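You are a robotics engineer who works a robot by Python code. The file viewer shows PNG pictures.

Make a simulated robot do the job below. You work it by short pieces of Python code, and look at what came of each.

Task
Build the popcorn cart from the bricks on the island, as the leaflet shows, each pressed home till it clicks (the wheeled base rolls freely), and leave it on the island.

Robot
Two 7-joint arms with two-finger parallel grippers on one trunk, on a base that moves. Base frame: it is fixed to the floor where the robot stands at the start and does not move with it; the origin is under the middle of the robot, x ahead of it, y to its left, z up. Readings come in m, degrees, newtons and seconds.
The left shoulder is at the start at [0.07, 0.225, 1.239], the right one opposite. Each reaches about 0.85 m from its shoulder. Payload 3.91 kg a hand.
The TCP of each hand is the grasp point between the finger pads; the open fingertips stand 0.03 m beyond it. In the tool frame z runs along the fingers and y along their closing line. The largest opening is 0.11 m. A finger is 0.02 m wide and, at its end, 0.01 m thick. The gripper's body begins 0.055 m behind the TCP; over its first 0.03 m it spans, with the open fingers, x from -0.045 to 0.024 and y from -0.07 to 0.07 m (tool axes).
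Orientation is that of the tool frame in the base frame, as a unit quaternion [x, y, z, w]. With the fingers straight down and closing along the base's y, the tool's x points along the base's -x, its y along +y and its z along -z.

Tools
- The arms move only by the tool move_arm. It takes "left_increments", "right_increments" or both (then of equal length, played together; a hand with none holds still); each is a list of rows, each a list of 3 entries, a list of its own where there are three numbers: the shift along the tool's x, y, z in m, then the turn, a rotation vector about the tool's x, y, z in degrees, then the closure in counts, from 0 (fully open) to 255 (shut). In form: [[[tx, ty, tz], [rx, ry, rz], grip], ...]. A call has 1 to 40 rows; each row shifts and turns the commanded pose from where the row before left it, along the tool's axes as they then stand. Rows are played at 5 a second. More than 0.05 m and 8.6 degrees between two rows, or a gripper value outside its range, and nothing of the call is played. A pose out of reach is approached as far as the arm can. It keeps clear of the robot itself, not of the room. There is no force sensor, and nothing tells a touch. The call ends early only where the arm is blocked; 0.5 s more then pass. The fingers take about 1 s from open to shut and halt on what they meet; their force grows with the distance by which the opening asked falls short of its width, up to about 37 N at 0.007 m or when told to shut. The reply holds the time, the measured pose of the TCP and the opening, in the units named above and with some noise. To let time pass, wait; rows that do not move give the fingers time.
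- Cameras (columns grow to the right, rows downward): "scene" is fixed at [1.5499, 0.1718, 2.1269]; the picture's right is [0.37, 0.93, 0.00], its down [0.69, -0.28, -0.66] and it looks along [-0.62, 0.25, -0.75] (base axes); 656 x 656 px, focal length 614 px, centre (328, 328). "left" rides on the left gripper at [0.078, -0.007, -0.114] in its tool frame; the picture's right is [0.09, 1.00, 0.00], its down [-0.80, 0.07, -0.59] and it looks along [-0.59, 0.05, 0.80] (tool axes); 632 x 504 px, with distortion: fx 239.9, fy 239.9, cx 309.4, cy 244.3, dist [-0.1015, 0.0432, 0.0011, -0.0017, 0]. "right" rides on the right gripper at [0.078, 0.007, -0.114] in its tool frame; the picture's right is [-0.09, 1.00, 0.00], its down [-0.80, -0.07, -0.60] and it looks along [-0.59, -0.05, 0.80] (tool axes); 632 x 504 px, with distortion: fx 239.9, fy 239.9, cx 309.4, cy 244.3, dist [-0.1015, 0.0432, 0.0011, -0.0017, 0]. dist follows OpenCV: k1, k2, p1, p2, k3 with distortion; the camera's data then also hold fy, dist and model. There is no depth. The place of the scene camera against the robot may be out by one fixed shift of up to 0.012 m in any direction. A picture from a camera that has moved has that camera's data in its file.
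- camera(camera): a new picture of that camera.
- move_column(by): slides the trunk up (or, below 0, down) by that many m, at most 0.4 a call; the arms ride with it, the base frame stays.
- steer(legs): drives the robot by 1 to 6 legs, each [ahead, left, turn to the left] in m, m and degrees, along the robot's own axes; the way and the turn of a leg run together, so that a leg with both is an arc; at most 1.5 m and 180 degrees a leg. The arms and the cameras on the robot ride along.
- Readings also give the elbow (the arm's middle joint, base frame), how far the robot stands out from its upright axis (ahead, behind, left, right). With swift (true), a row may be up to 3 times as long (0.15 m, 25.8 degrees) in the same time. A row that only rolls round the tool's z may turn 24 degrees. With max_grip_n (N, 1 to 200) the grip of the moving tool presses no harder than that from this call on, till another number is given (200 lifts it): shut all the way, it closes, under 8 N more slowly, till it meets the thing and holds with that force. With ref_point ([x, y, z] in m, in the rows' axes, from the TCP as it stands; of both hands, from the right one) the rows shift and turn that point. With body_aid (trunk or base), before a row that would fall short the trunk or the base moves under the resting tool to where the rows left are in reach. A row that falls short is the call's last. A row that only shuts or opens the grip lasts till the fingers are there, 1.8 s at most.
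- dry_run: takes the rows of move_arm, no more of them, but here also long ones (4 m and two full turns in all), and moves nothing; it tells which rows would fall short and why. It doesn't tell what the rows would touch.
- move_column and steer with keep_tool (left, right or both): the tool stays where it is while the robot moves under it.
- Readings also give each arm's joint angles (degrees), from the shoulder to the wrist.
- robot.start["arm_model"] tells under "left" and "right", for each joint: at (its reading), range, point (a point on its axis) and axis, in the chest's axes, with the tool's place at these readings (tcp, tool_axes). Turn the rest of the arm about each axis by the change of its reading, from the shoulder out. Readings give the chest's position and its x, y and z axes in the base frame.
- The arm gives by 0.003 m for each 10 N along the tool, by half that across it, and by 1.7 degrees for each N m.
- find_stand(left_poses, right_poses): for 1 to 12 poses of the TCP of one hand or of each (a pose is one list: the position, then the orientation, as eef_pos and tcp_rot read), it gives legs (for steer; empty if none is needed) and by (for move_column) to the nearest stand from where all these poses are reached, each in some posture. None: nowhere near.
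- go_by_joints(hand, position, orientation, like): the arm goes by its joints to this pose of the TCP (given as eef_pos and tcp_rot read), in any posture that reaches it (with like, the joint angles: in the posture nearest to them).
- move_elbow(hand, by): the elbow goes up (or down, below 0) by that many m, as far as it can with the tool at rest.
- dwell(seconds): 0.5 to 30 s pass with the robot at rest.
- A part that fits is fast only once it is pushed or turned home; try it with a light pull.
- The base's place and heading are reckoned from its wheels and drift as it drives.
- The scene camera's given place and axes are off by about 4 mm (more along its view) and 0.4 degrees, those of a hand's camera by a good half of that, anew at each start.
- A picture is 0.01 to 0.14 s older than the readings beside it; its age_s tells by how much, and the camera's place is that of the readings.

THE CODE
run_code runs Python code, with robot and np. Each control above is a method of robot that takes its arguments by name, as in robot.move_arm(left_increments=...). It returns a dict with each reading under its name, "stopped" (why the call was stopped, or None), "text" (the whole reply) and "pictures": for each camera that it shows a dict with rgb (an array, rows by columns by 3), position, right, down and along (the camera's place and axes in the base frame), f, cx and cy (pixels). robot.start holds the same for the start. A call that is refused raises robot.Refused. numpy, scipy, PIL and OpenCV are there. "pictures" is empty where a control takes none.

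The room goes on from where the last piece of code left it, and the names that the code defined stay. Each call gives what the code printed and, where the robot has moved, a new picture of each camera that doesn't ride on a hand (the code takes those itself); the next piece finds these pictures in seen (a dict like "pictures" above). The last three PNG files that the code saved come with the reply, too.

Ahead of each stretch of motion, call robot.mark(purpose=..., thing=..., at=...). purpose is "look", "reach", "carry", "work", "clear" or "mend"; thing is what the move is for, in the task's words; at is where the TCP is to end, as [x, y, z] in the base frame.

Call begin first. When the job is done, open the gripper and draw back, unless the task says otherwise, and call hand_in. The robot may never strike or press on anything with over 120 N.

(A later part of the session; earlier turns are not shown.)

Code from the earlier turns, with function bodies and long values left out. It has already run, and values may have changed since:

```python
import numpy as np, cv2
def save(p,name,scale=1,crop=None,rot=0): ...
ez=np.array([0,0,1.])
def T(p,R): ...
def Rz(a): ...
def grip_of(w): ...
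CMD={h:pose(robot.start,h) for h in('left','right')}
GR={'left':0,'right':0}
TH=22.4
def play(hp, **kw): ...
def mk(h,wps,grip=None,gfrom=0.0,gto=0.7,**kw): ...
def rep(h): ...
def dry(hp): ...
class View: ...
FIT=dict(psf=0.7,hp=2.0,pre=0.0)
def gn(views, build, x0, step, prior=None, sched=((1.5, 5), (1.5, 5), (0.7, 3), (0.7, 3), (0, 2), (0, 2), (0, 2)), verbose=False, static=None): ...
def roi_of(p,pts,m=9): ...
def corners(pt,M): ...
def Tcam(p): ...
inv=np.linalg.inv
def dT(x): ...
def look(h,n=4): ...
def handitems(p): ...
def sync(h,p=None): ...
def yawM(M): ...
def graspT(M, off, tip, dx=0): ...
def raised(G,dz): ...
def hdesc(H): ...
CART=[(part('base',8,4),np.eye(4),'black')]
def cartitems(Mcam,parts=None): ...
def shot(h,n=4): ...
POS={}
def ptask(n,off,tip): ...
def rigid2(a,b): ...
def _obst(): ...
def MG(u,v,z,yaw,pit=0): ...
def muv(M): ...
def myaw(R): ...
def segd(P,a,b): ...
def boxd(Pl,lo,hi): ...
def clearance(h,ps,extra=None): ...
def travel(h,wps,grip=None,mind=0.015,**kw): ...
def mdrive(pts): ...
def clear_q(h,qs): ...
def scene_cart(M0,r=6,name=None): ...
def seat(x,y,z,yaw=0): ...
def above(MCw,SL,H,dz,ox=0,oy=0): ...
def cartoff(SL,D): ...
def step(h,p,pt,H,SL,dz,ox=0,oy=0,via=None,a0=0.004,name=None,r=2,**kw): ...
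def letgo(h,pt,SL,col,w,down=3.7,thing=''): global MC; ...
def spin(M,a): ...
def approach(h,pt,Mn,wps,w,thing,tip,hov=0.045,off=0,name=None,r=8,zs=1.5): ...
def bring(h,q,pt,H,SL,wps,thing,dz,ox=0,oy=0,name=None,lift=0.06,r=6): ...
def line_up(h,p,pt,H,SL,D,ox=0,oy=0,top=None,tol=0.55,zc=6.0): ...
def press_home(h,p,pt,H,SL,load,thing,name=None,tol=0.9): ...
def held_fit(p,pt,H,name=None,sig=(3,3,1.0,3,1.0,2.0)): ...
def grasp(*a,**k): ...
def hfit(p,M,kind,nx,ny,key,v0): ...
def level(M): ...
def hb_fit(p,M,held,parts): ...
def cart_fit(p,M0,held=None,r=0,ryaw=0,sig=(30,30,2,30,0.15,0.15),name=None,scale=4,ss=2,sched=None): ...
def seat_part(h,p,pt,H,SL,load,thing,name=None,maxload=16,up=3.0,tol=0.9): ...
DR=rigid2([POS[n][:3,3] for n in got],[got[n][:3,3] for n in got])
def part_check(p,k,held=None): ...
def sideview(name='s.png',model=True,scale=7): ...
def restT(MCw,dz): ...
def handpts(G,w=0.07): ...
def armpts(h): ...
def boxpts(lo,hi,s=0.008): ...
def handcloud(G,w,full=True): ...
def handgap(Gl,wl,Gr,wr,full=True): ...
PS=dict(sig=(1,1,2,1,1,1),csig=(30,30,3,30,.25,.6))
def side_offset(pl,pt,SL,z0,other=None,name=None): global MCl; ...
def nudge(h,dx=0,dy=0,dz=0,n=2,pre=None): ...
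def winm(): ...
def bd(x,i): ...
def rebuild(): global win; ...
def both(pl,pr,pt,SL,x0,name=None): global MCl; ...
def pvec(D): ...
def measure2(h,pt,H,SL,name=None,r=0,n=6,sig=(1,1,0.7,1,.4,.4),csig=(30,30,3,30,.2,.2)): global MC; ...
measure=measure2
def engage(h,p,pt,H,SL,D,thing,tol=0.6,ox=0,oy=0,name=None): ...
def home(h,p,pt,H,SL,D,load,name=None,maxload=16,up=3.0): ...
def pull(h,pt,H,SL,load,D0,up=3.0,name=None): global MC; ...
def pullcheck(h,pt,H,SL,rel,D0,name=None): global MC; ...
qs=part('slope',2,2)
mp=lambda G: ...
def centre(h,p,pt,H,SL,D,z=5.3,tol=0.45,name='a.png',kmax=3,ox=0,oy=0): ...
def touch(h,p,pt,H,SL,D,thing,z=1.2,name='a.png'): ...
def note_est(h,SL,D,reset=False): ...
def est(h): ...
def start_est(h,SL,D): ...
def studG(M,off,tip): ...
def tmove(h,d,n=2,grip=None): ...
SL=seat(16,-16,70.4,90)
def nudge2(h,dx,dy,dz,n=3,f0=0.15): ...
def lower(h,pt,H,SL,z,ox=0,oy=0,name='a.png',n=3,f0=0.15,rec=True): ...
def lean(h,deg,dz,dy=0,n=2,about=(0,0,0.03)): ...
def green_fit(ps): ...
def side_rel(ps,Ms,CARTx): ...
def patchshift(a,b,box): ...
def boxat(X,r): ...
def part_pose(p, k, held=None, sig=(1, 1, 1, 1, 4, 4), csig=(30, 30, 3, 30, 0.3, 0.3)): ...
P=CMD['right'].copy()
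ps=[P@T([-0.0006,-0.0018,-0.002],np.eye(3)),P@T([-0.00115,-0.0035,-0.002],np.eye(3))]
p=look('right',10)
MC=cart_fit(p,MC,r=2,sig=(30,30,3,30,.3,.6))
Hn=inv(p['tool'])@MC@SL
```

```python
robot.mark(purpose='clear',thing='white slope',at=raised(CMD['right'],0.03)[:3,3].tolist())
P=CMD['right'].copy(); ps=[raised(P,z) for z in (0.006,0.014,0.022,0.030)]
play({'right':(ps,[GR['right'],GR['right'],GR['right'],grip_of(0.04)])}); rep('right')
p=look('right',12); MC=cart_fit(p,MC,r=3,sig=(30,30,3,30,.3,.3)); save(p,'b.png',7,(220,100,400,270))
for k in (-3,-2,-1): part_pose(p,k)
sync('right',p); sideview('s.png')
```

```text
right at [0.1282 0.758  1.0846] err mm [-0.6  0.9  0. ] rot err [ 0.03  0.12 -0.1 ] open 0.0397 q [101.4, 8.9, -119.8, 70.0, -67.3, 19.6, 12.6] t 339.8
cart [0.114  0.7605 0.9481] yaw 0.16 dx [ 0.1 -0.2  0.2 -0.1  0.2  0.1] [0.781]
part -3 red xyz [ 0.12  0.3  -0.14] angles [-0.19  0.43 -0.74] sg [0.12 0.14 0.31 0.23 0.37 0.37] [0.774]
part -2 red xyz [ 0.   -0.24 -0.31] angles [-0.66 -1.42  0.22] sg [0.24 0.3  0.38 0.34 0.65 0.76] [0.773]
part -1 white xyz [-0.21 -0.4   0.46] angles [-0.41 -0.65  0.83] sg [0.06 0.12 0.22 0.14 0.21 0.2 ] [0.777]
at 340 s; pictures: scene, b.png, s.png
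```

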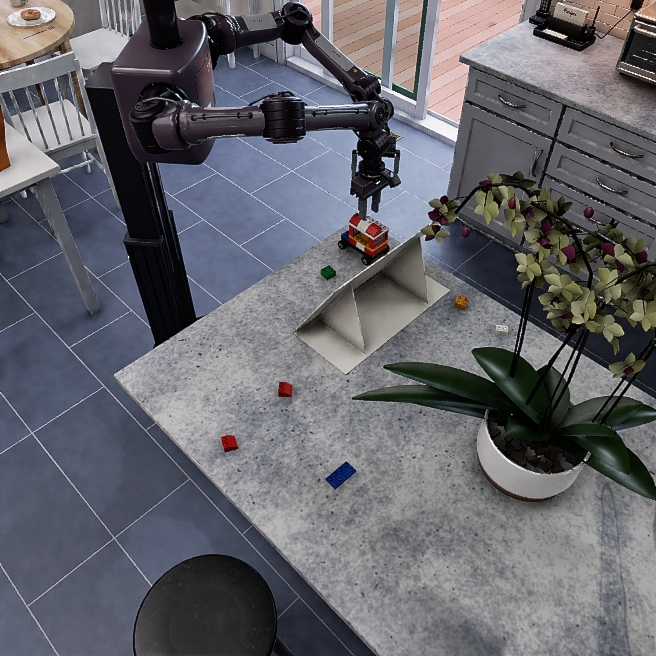

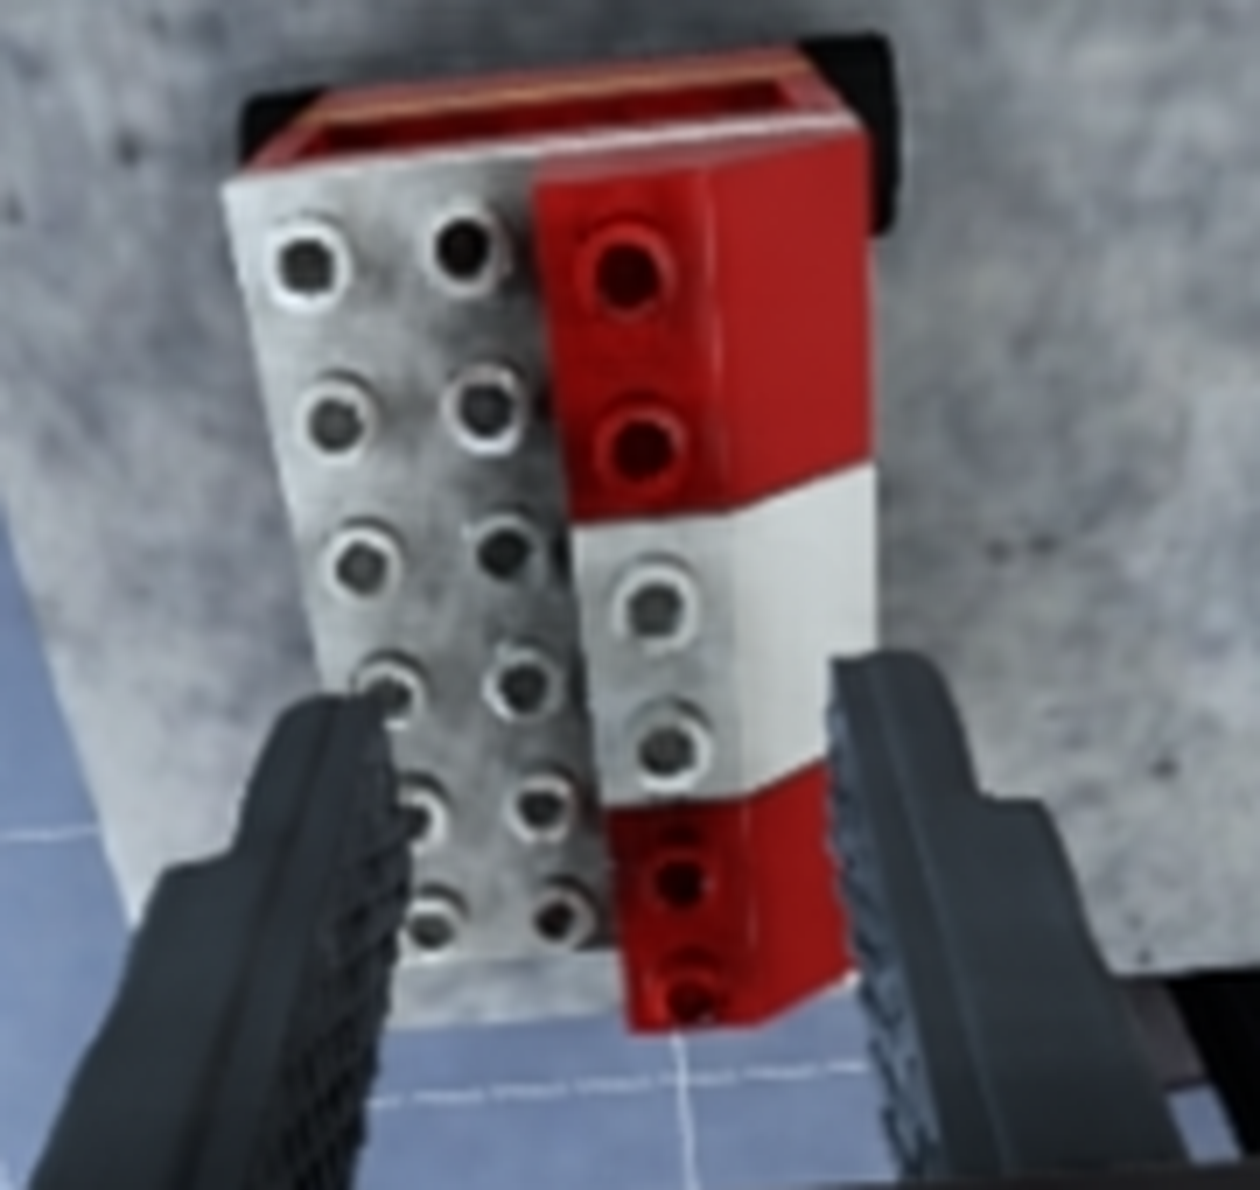

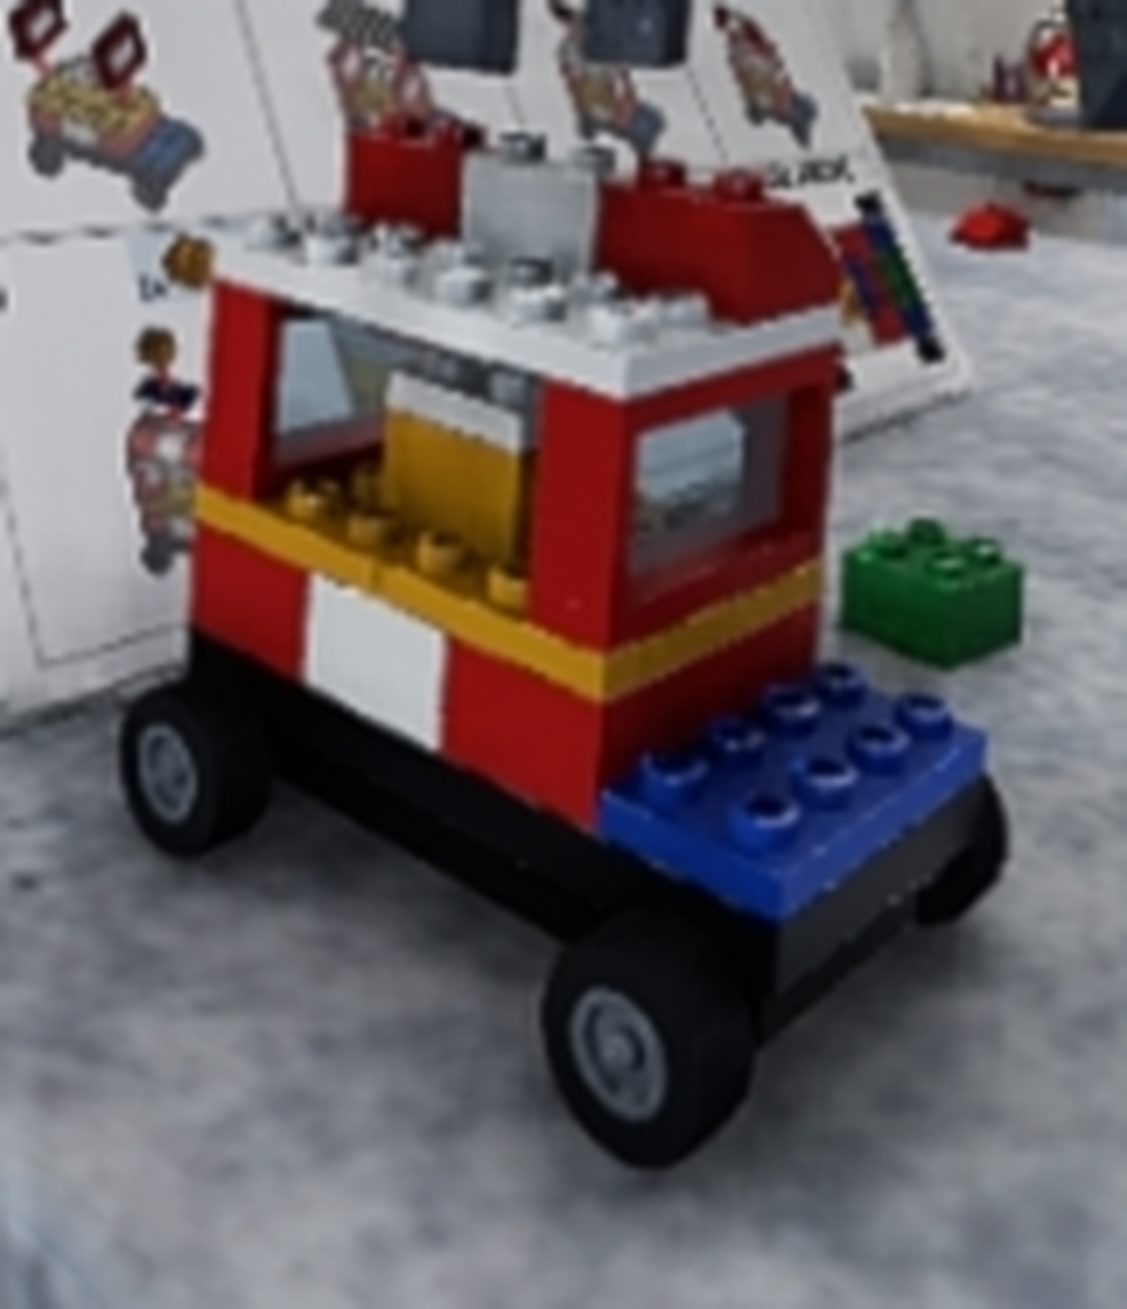

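```python
Mn=DR@POS['s3']; G=graspT(Mn,0,0.045); print(mp(G))
wps=[MG(0.125,0.72,1.10,182),MG(0.12,0.42,1.08,205),MG(0.19,0.27,1.05,220)]
ps_,gs_=mk('right',wps+[raised(G,0.02),G],blend=0.04); print(len(ps_),clearance('right',ps_),dry({'right':(ps_,gs_)}))
p,M=approach('right',qs,Mn,wps,0.054,'red slope',0.0068,off=0,name='a.png')
print(mp(M)[0],round(yawM(inv(DR)@M)-TH,1))
```

```text
(array([0.3406, 0.2655, 0.9897]), np.float64(0.9897), np.float64(-136.2))
20 (np.float64(0.086), np.float64(0.049), np.float64(0.0), array([ 100.,   78., -133.,   73.,  -59.,   11.,  -95.])) every row is in reach
rows 20 clear (np.float64(0.086), np.float64(0.049), np.float64(0.0), array([ 100.,   78., -133.,   73.,  -59.,   11.,  -95.]))
right at [0.343  0.2468 0.9868] err mm [ 2.9  1.2 -2.9] rot err [ 0.12 -0.19  0.11] open 0.0536 q [88.7, 78.8, -118.1, 72.0, -61.3, 8.4, -97.8] t 344.9
fit [0.3407 0.2499 0.9158] yaw -136.56 dx [-2.73 -1.68  1.08 -0.23] sg [0.13 0.06 0.29 0.2 ] [0.618]
[0.3414 0.2686 0.9158] -136.5
at 345 s; pictures: scene, a.png
```

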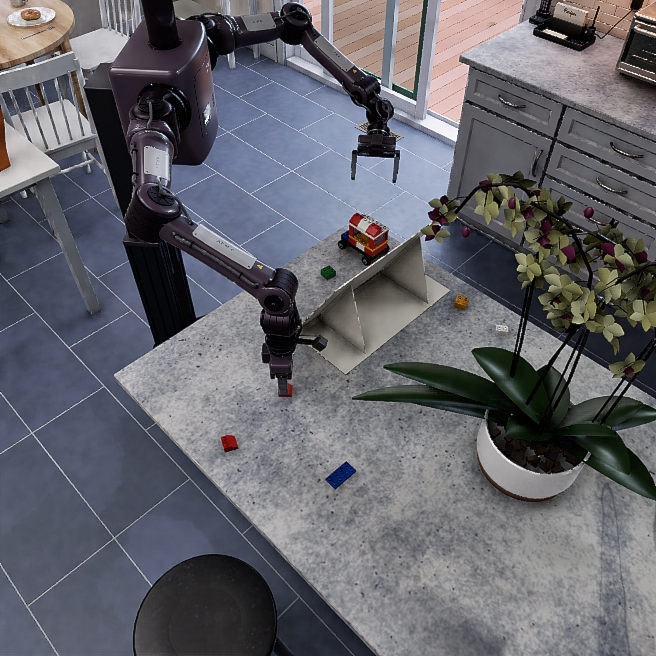

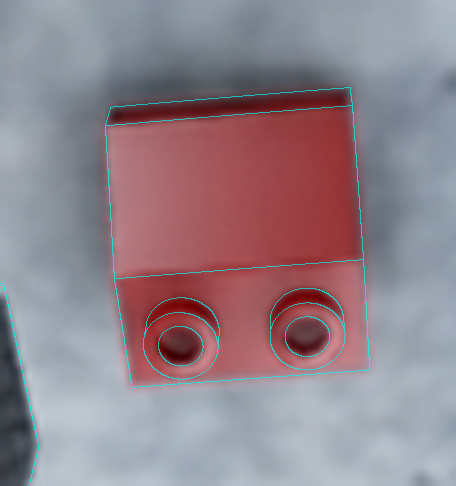

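```python
q,H=grasp('right',p,M,qs,0,0.0064,dx=-0.001,name='b.png')
assert 35.0<H[2,3]*1e3<40 and abs(q['open']-0.0304)<0.001
SL=seat(48,16,70.4,270); G=above(MC,SL,H,14,0,5); print(mp(G),handgap(CMD['left'],0.1,G,0.03),handgap(CMD['left'],0.1,above(MC,SL,H,45,0,5),0.03))
wps=[MG(0.17,0.27,1.06,230),MG(0.12,0.45,1.10,248),above(MC,SL,H,48,-5,-50),above(MC,SL,H,46,0,6)]
sync('right',q); robot.mark(purpose='carry',thing='red slope',at=above(MC,SL,H,0)[:3,3].tolist())
travel('right',[raised(CMD['right'],0.06)]+wps+[G],blend=0.025)
p,H,D=measure('right',qs,H,SL,r=6,name='a.png'); print(cartoff(SL,D)); start_est('right',SL,D)
```

```text
right at [0.3392 0.2499 0.9531] err mm [-1.   0.4  0.9] rot err [-0.06  0.1   0.24] open 0.0304 q [83.0, 75.7, -119.0, 69.4, -55.4, 10.3, -95.7] t 347.1
fit [0.3401 0.2506 0.9155] yaw -136.58 dx [-0.3   0.18 -0.28 -0.01] sg [0.11 0.05 0.21 0.17] [0.586]
in hand [ 1.3   0.18 37.59] yaw/pitch/roll [-0.33  0.2   0.11]
(array([0.1622, 0.799 , 1.0698]), np.float64(1.0698), np.float64(-89.4)) 0.103 0.116
rows 22 clear (np.float64(0.08), np.float64(0.042), np.float64(0.0), array([  92.,    2., -113.,   47.,  -75.,   17.,  -94.]))
right at [0.1616 0.7805 1.072 ] err mm [-0.8 -0.5  2.2] rot err [-0.01 -0.32 -0.46] open 0.0304 q [95.6, 3.6, -118.2, 52.4, -70.7, 21.1, -88.4] t 352.6
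held [ 1.01  0.11 38.21] yaw/pitch/roll [-0.41  0.64  0.13] [0.467]
cart [0.1143 0.7622 0.948 ] yaw 0.28 dx [ 0.3  1.7 -0.1  0.1  0.  -0.1] [0.804]
joint [ 0.96  0.05 38.16] yaw/pitch/roll [-0.44  0.52  0.05] [0.628, 0.801]
part vs seat: mm [-2.84 -0.47 15.35] yaw/pitch/roll [-0.69  0.18 -0.19]
[-0.475   2.8351 15.3509]
at 353 s; pictures: scene, b.png, a.png
```

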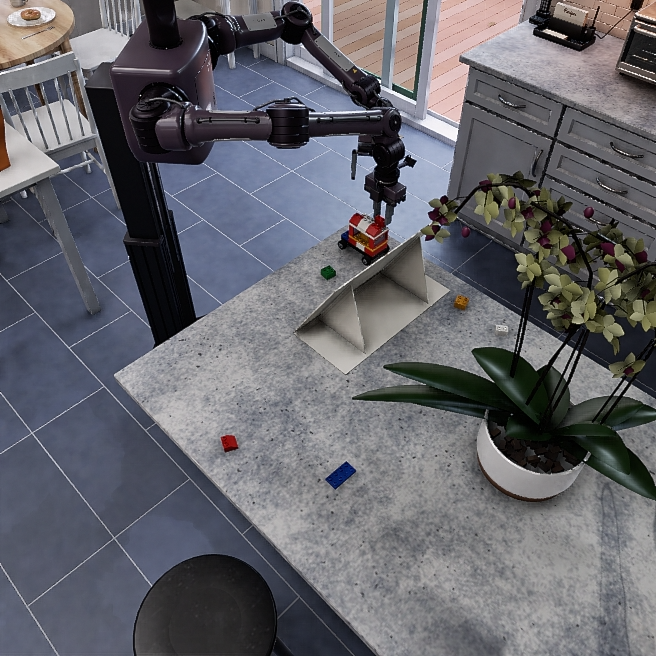

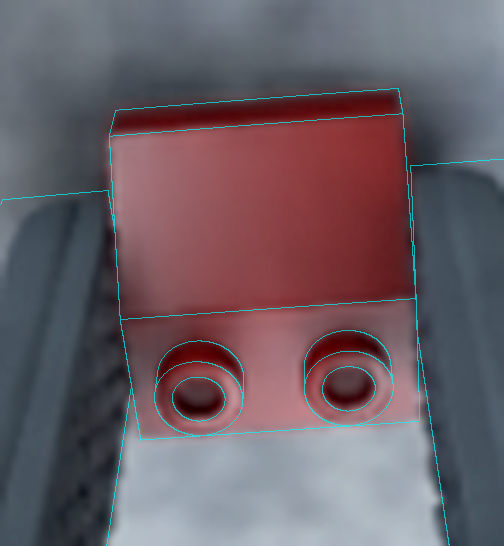

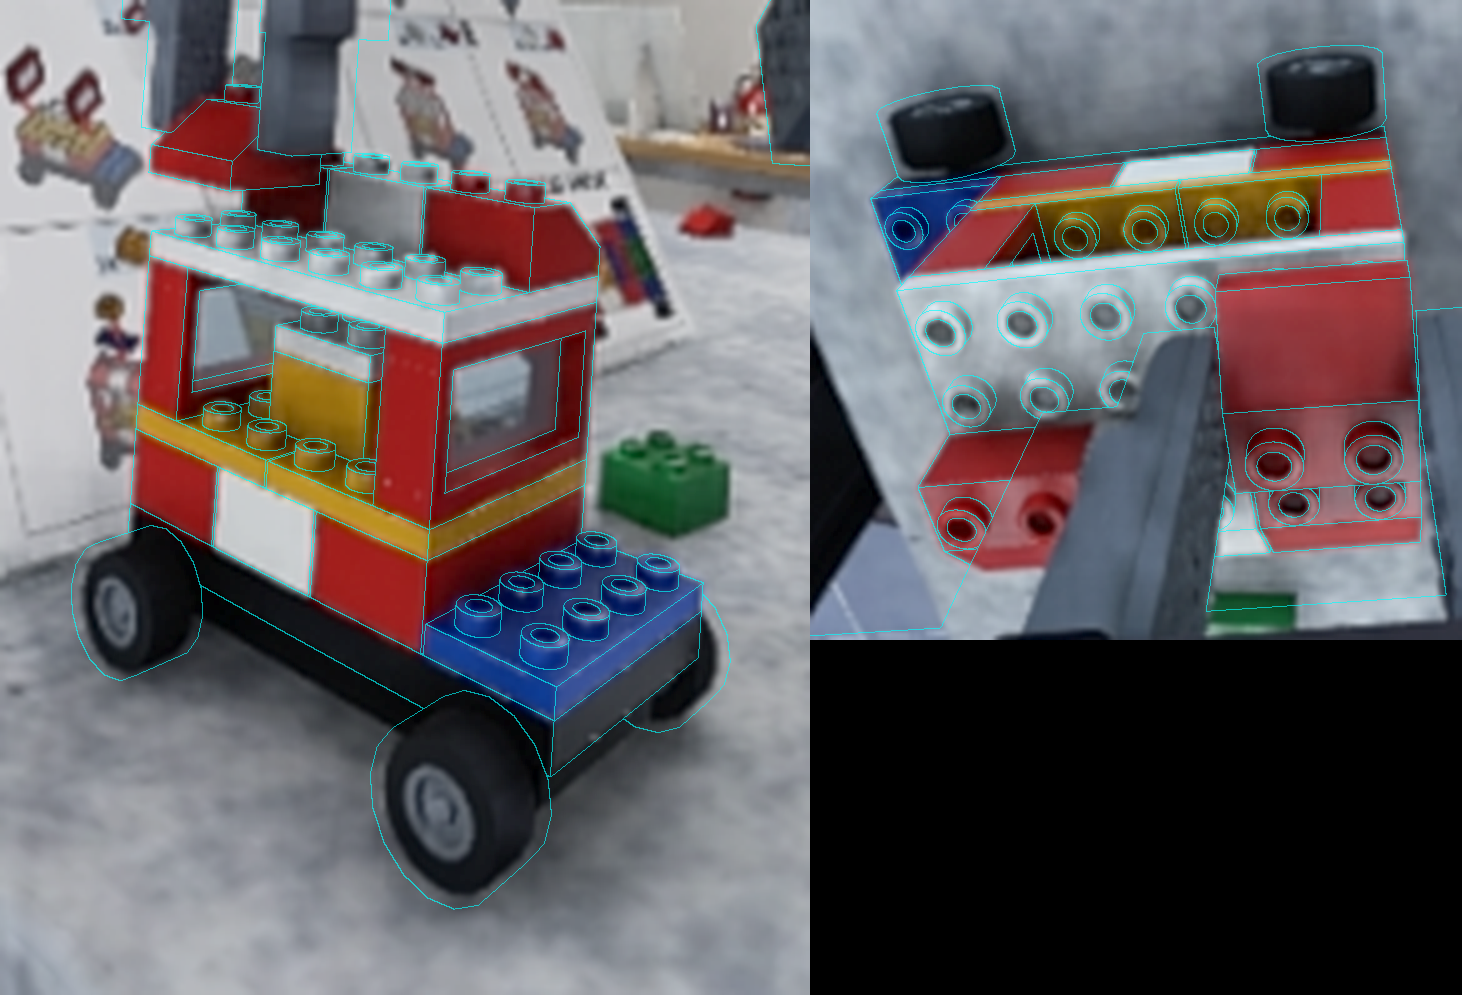

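```python
def nudge2(h,dx,dy,dz,n=3,f0=0.15,yaw=0,c=None):
    d=MC[:3,:3]@np.array([dx,dy,0])*1e-3; P=CMD[h].copy(); R=Rz(yaw); c=P[:3,3] if c is None else c
    ps=[T(c+R@(P[:3,3]-c)+d+ez*dz*1e-3*f,R@P[:3,:3]) for f in np.linspace(f0,1,n)]; play({h:(ps,[GR[h]]*len(ps))})
def lower(h,pt,H,SL,z,ox=0,oy=0,name='a.png',n=3,f0=0.15,rec=True,yaw=0):
    e=est(h); nudge2(h,ox-e[0],oy-e[1],z-e[2],n=n,f0=f0,yaw=yaw)
    p,H,D=measure(h,pt,H,SL,r=2,name=name,**PS); e=cartoff(SL,D); print('   ->',np.round(e,2),'aimed',ox,oy,z)
    if z>4.5 and rec: note_est(h,SL,D)
    return p,H,D
p,H,D=lower('right',qs,H,SL,6.3,oy=0.3,f0=0.3,yaw=0.6); print(est('right'))
```

```text
held [ 1.11  0.12 38.37] yaw/pitch/roll [-0.5   1.46  0.2 ] [0.414]
cart [0.1156 0.7632 0.9462] yaw 0.31 dx [ 1.3  1.  -1.8  0.   0.  -0.2] [0.791]
joint [ 1.09  0.17 38.26] yaw/pitch/roll [-0.35  1.04  0.5 ] [0.625, 0.797]
part vs seat: mm [-0.79  1.83  6.39] yaw/pitch/roll [0.46 0.67 0.19]
   -> [1.83 0.79 6.39] aimed 0 0.3 6.3
[1.2099 0.6304 6.3615]
at 354 s; pictures: scene, a.png
```

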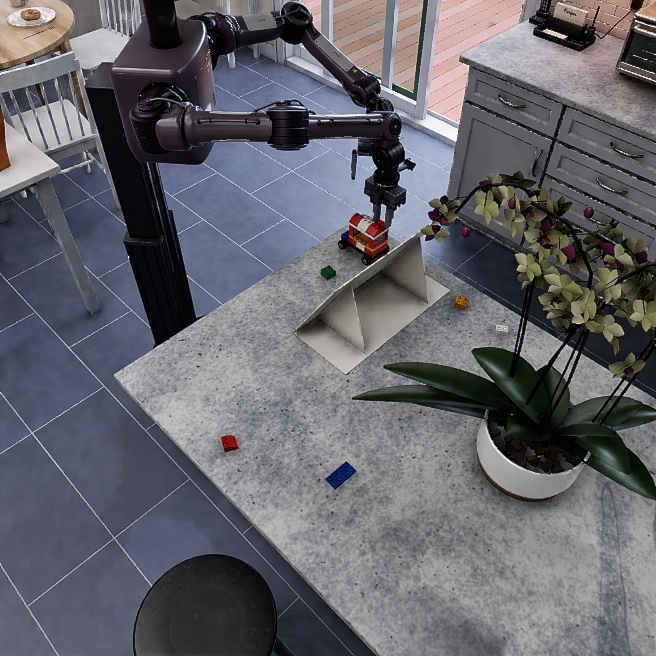

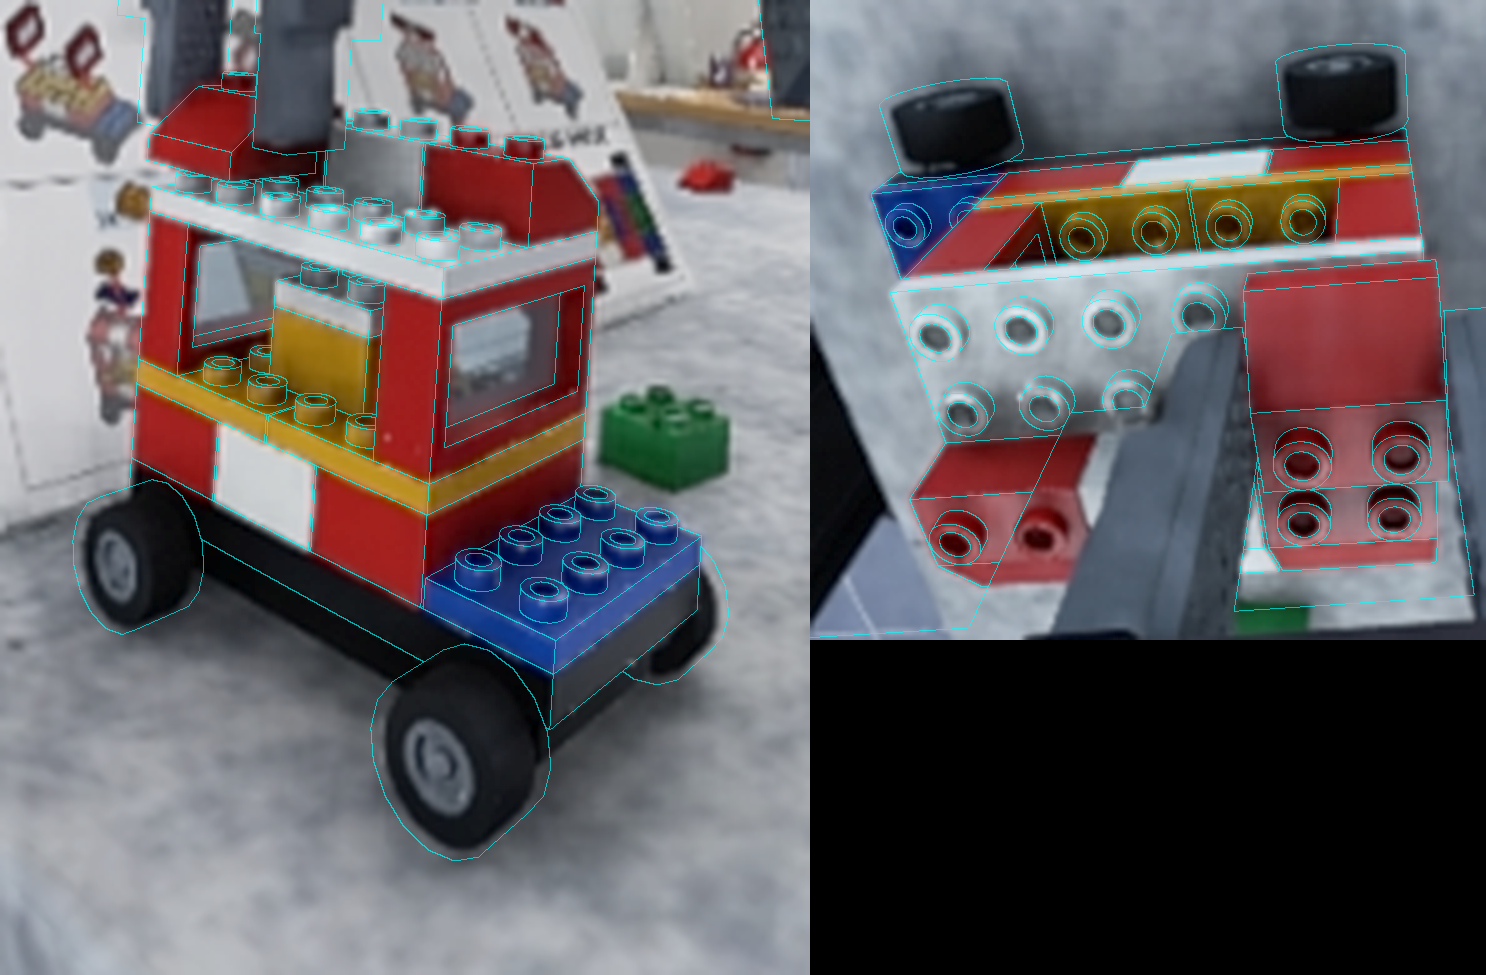

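```python
p,H,D=lower('right',qs,H,SL,5.4,ox=-0.25,oy=0.0,f0=0.5,n=2); print(est('right'))
```

```text
held [ 1.05  0.1  38.41] yaw/pitch/roll [-0.6   1.33  0.07] [0.436]
cart [0.1143 0.7618 0.9478] yaw 0.31 dx [-1.2 -1.3  1.6  0.1  0.  -0.1] [0.802]
joint [ 1.24  0.21 38.17] yaw/pitch/roll [-0.42  1.42  0.53] [0.624, 0.807]
part vs seat: mm [-0.44  0.55  5.54] yaw/pitch/roll [0.32 1.07 0.19]
   -> [0.55 0.44 5.54] aimed -0.25 0.0 5.4
[0.072  0.1775 5.4546]
at 354 s; pictures: scene, a.png
```

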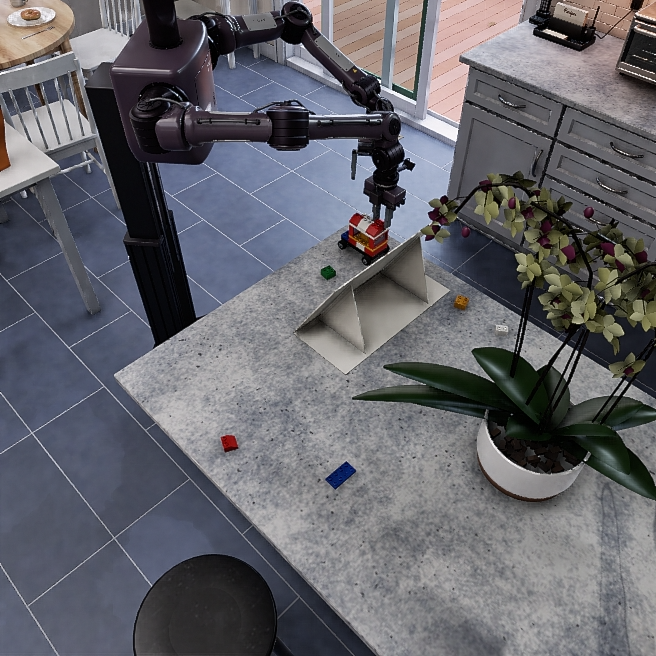

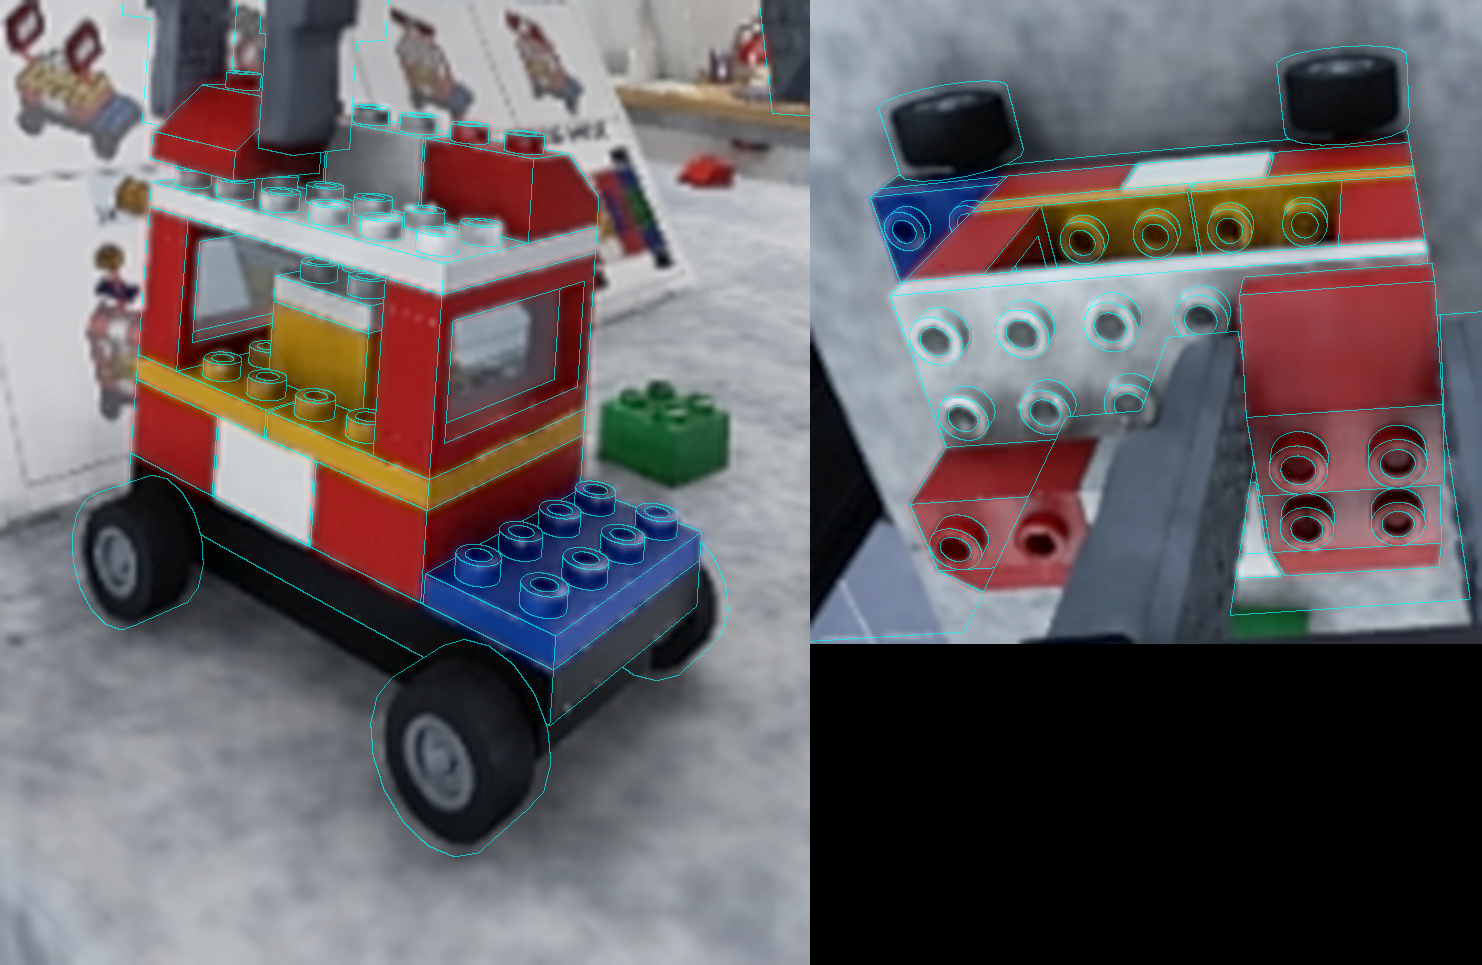

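```python
robot.mark(purpose='work',thing='red slope',at=above(MC,SL,H,0)[:3,3].tolist())
nudge2('right',-0.45,-0.4,-4.5,n=3,yaw=-0.2)
p,H,D=measure('right',qs,H,SL,r=2,name='a.png',**PS); print(cartoff(SL,D))
```

```text
held [ 1.86  0.09 37.48] yaw/pitch/roll [-0.61  1.93 -0.07] [0.316]
cart [0.114  0.7622 0.9467] yaw 0.31 dx [-0.3  0.5 -1.   0.1 -0.1 -0.1] [0.807]
joint [ 1.32  0.24 38.28] yaw/pitch/roll [0.3  1.69 0.87] [0.632, 0.802]
part vs seat: mm [-0.15 -0.67  3.96] yaw/pitch/roll [1.03 1.51 0.78]
[-0.6715  0.1459  3.9633]
at 355 s; pictures: scene, a.png
```

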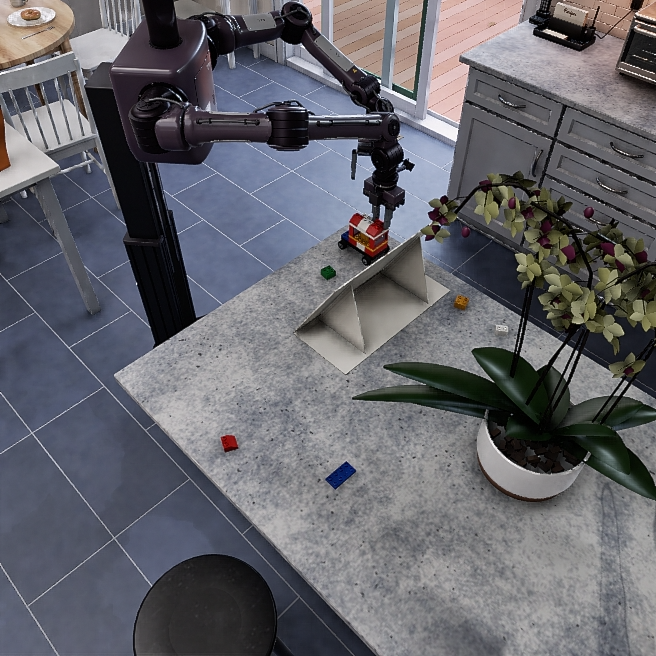

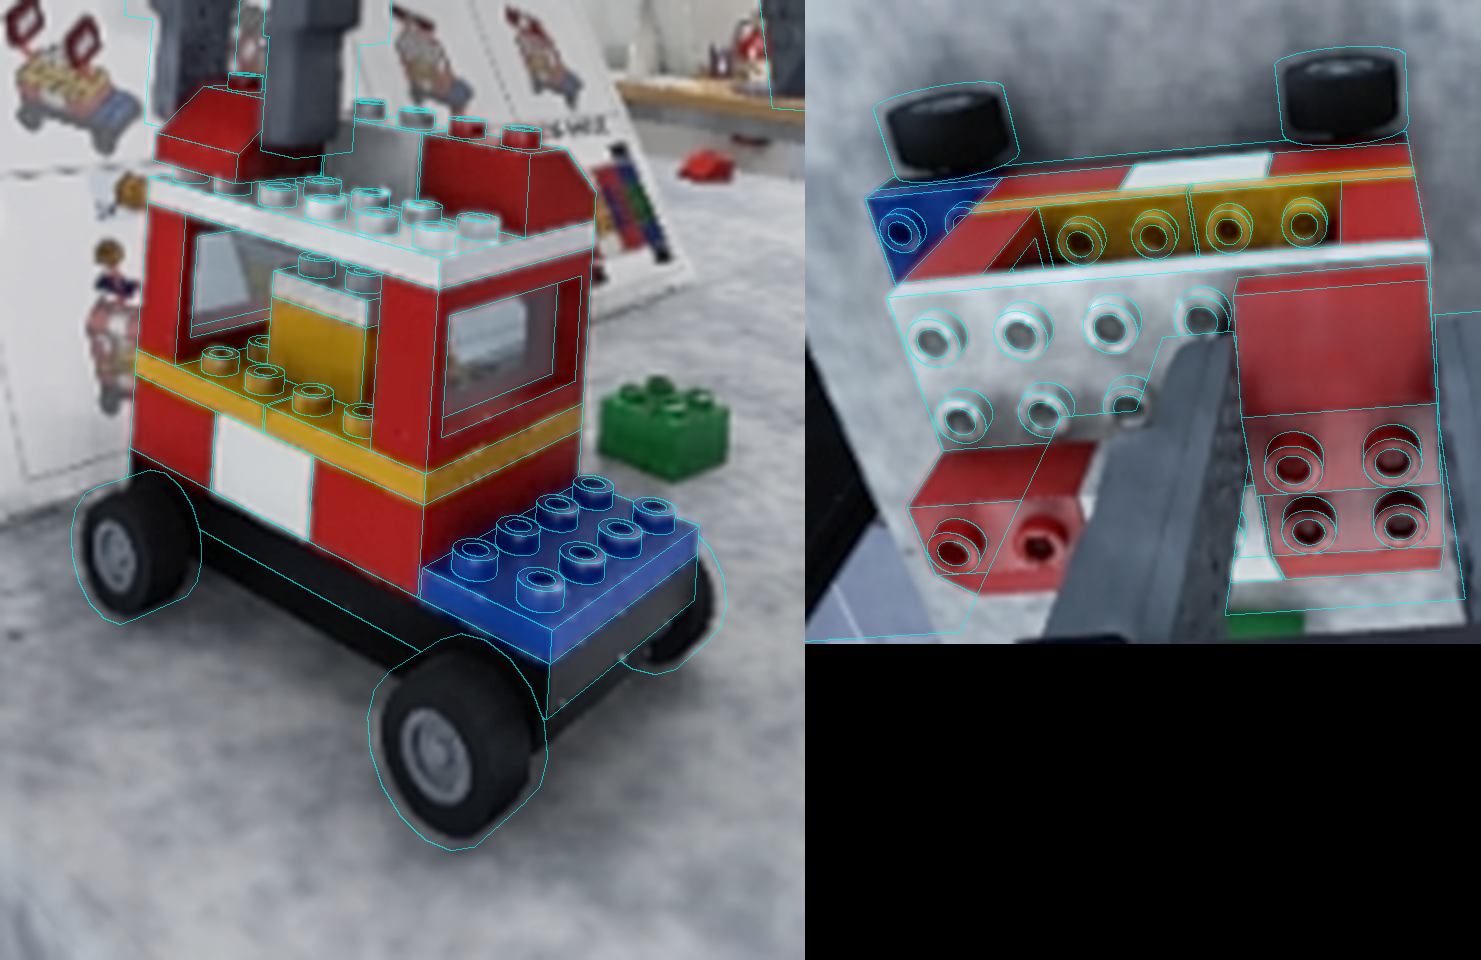

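```python
def rehop(h,dx,dy,up=4.0,yaw=0,down=None):
    d=MC[:3,:3]@np.array([dx,dy,0])*1e-3; P=CMD[h].copy(); R=Rz(yaw); down=up if down is None else down
    Q=lambda z,f:T(P[:3,3]+f*d+ez*z*1e-3,(R if f else np.eye(3))@P[:3,:3])
    ps=[Q(up*0.6,0),Q(up,0),Q(up,1),Q(up-down*0.45,1),Q(up-down,1)]; play({h:(ps,[GR[h]]*len(ps))})
robot.mark(purpose='mend',thing='red slope',at=above(MC,SL,H,0)[:3,3].tolist())
rehop('right',0.45,-0.1,up=4.2,yaw=-0.3)
p,H,D=measure('right',qs,H,SL,r=2,name='a.png',**PS); print(cartoff(SL,D))
```

```text
held [ 1.19  0.17 38.19] yaw/pitch/roll [-0.48  1.22  0.29] [0.423]
cart [0.1151 0.7622 0.9486] yaw 0.22 dx [ 1.2  0.1  1.8 -0.1  0.1  0.5] [0.804]
joint [ 1.1   0.07 38.56] yaw/pitch/roll [-0.73  1.74  0.02] [0.641, 0.808]
part vs seat: mm [ 0.41 -0.75  3.52] yaw/pitch/roll [-0.44  1.61  0.53]
[-0.7487 -0.4095  3.5171]
at 357 s; pictures: scene, a.png
```

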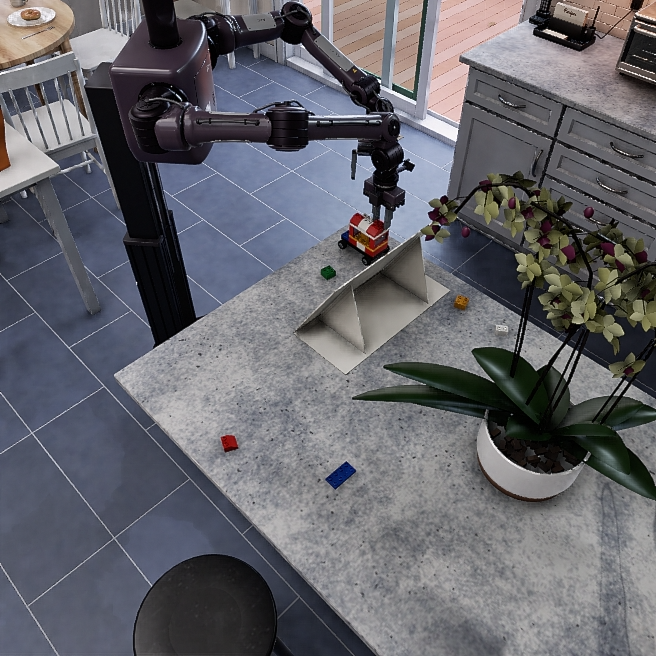

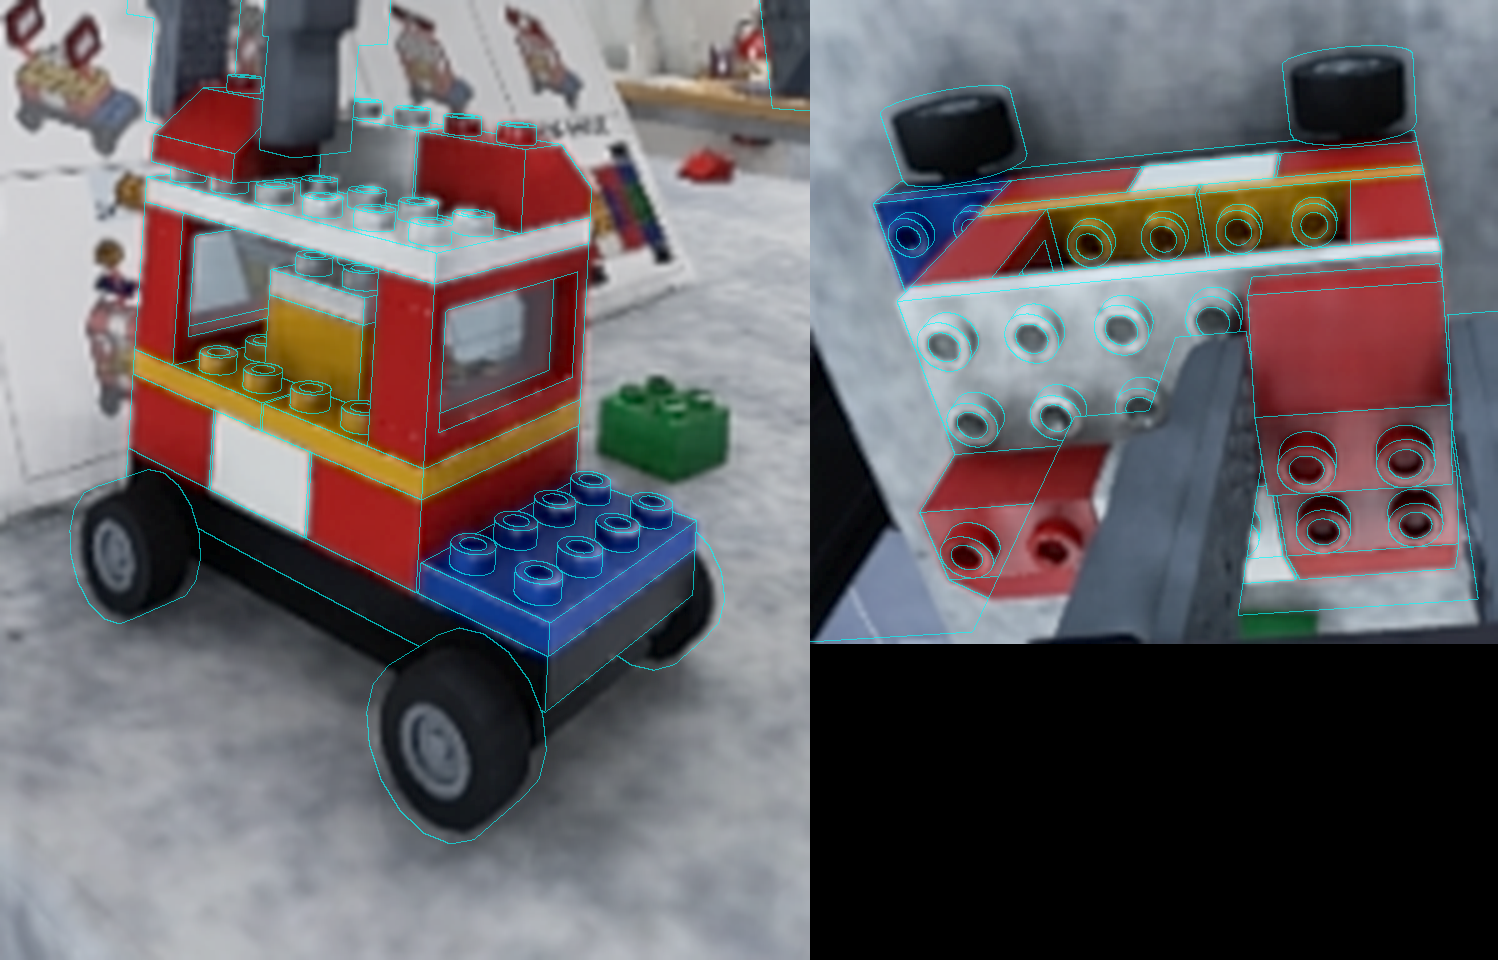

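```python
P=CMD['right'].copy(); play({'right':([raised(P,0.002),raised(P,0.004),raised(P,0.0052)],[GR['right']]*3)})
p,H,D=measure('right',qs,H,SL,r=2,name='a.png',**PS); print(cartoff(SL,D)); start_est('right',SL,D)
```

```text
held [ 1.18  0.09 38.14] yaw/pitch/roll [-0.39  1.    0.17] [0.443]
cart [0.1158 0.7621 0.9467] yaw 0.23 dx [ 0.8 -0.  -1.8  0.1  0.  -0.1] [0.812]
joint [ 1.01  0.16 38.15] yaw/pitch/roll [-0.35  0.71  0.25] [0.636, 0.809]
part vs seat: mm [ 0.46 -0.63  5.62] yaw/pitch/roll [ 0.04  0.28 -0.02]
[-0.6337 -0.4571  5.6242]
at 358 s; pictures: scene, a.png
```

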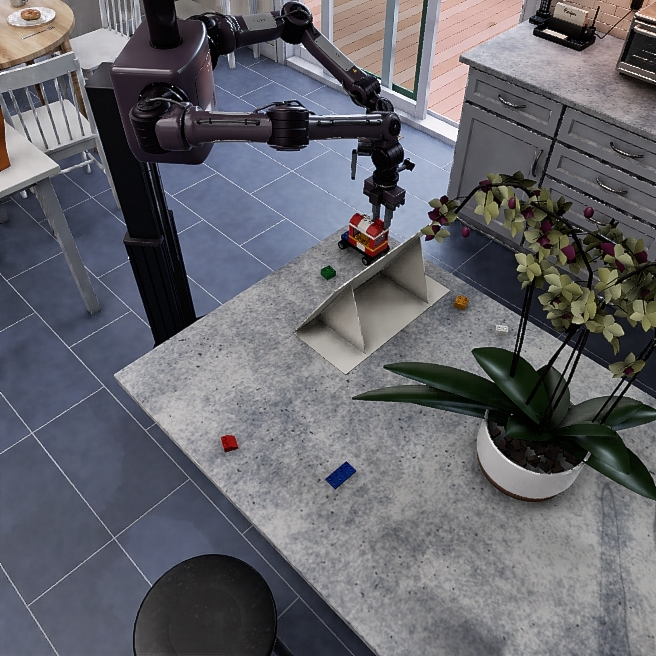

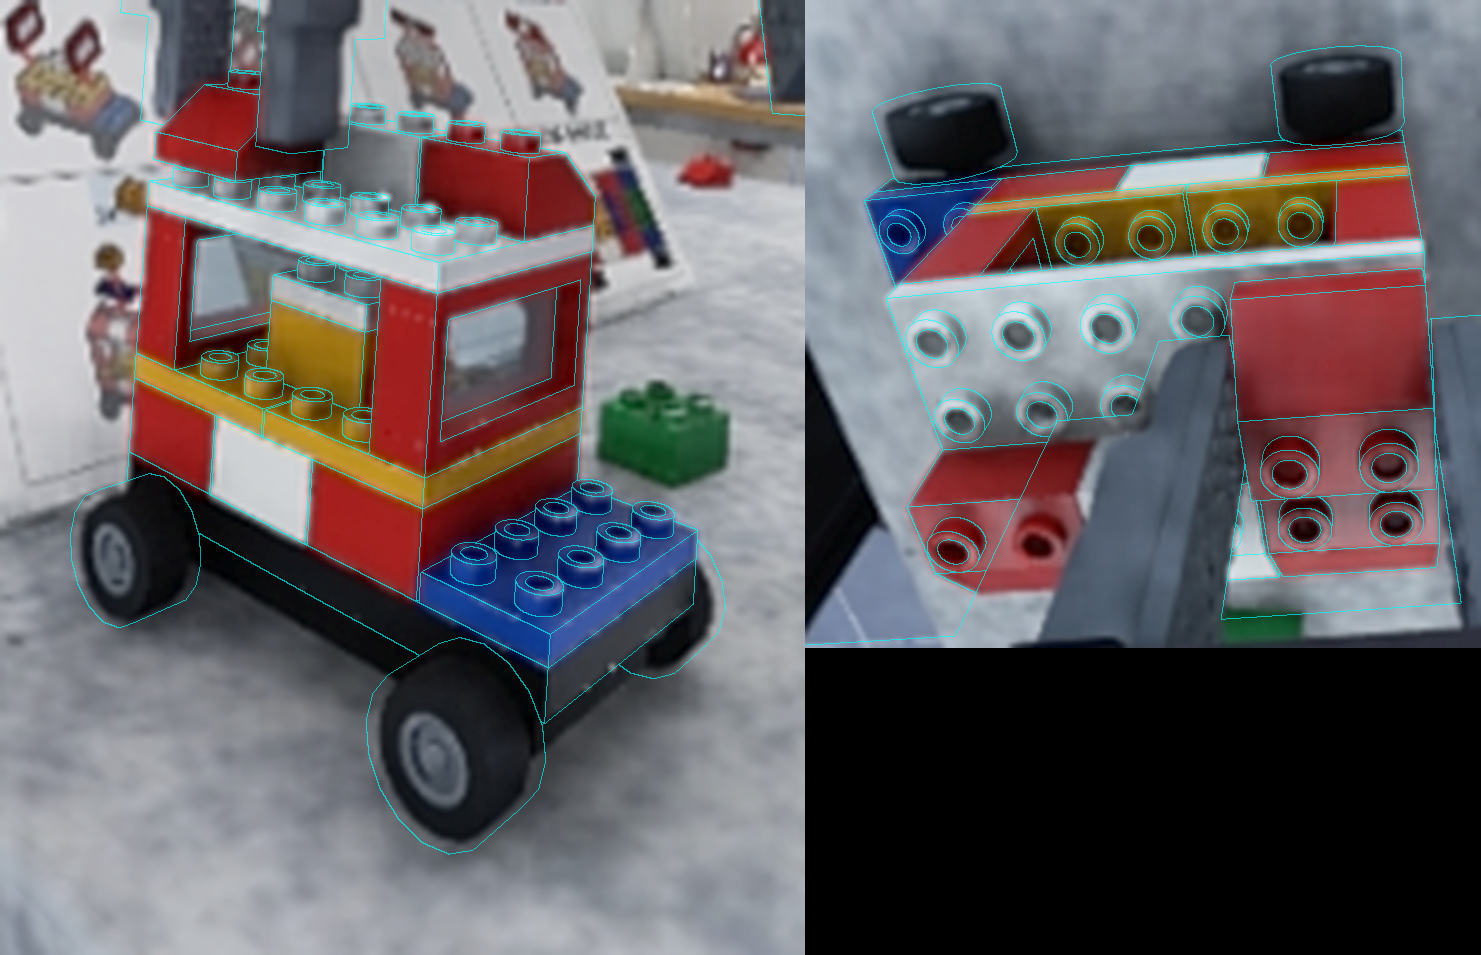

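```python
robot.mark(purpose='work',thing='red slope',at=above(MC,SL,H,0)[:3,3].tolist())
p,H,D=lower('right',qs,H,SL,1.3,ox=0.05,oy=-0.05,f0=0.0,n=4)
```

```text
held [ 2.34  0.13 37.01] yaw/pitch/roll [-0.74  2.46 -0.13] [0.377]
cart [0.1151 0.7627 0.9465] yaw 0.40 dx [-0.7  0.7 -0.   0.2  0.1 -0.1] [0.803]
joint [ 1.39  0.29 38.29] yaw/pitch/roll [-0.51  2.    0.64] [0.629, 0.799]
part vs seat: mm [-0.2   0.11  3.  ] yaw/pitch/roll [-0.32  1.69  0.42]
   -> [0.11 0.2  3.  ] aimed 0.05 -0.05 1.3
at 359 s; pictures: scene, a.png
```

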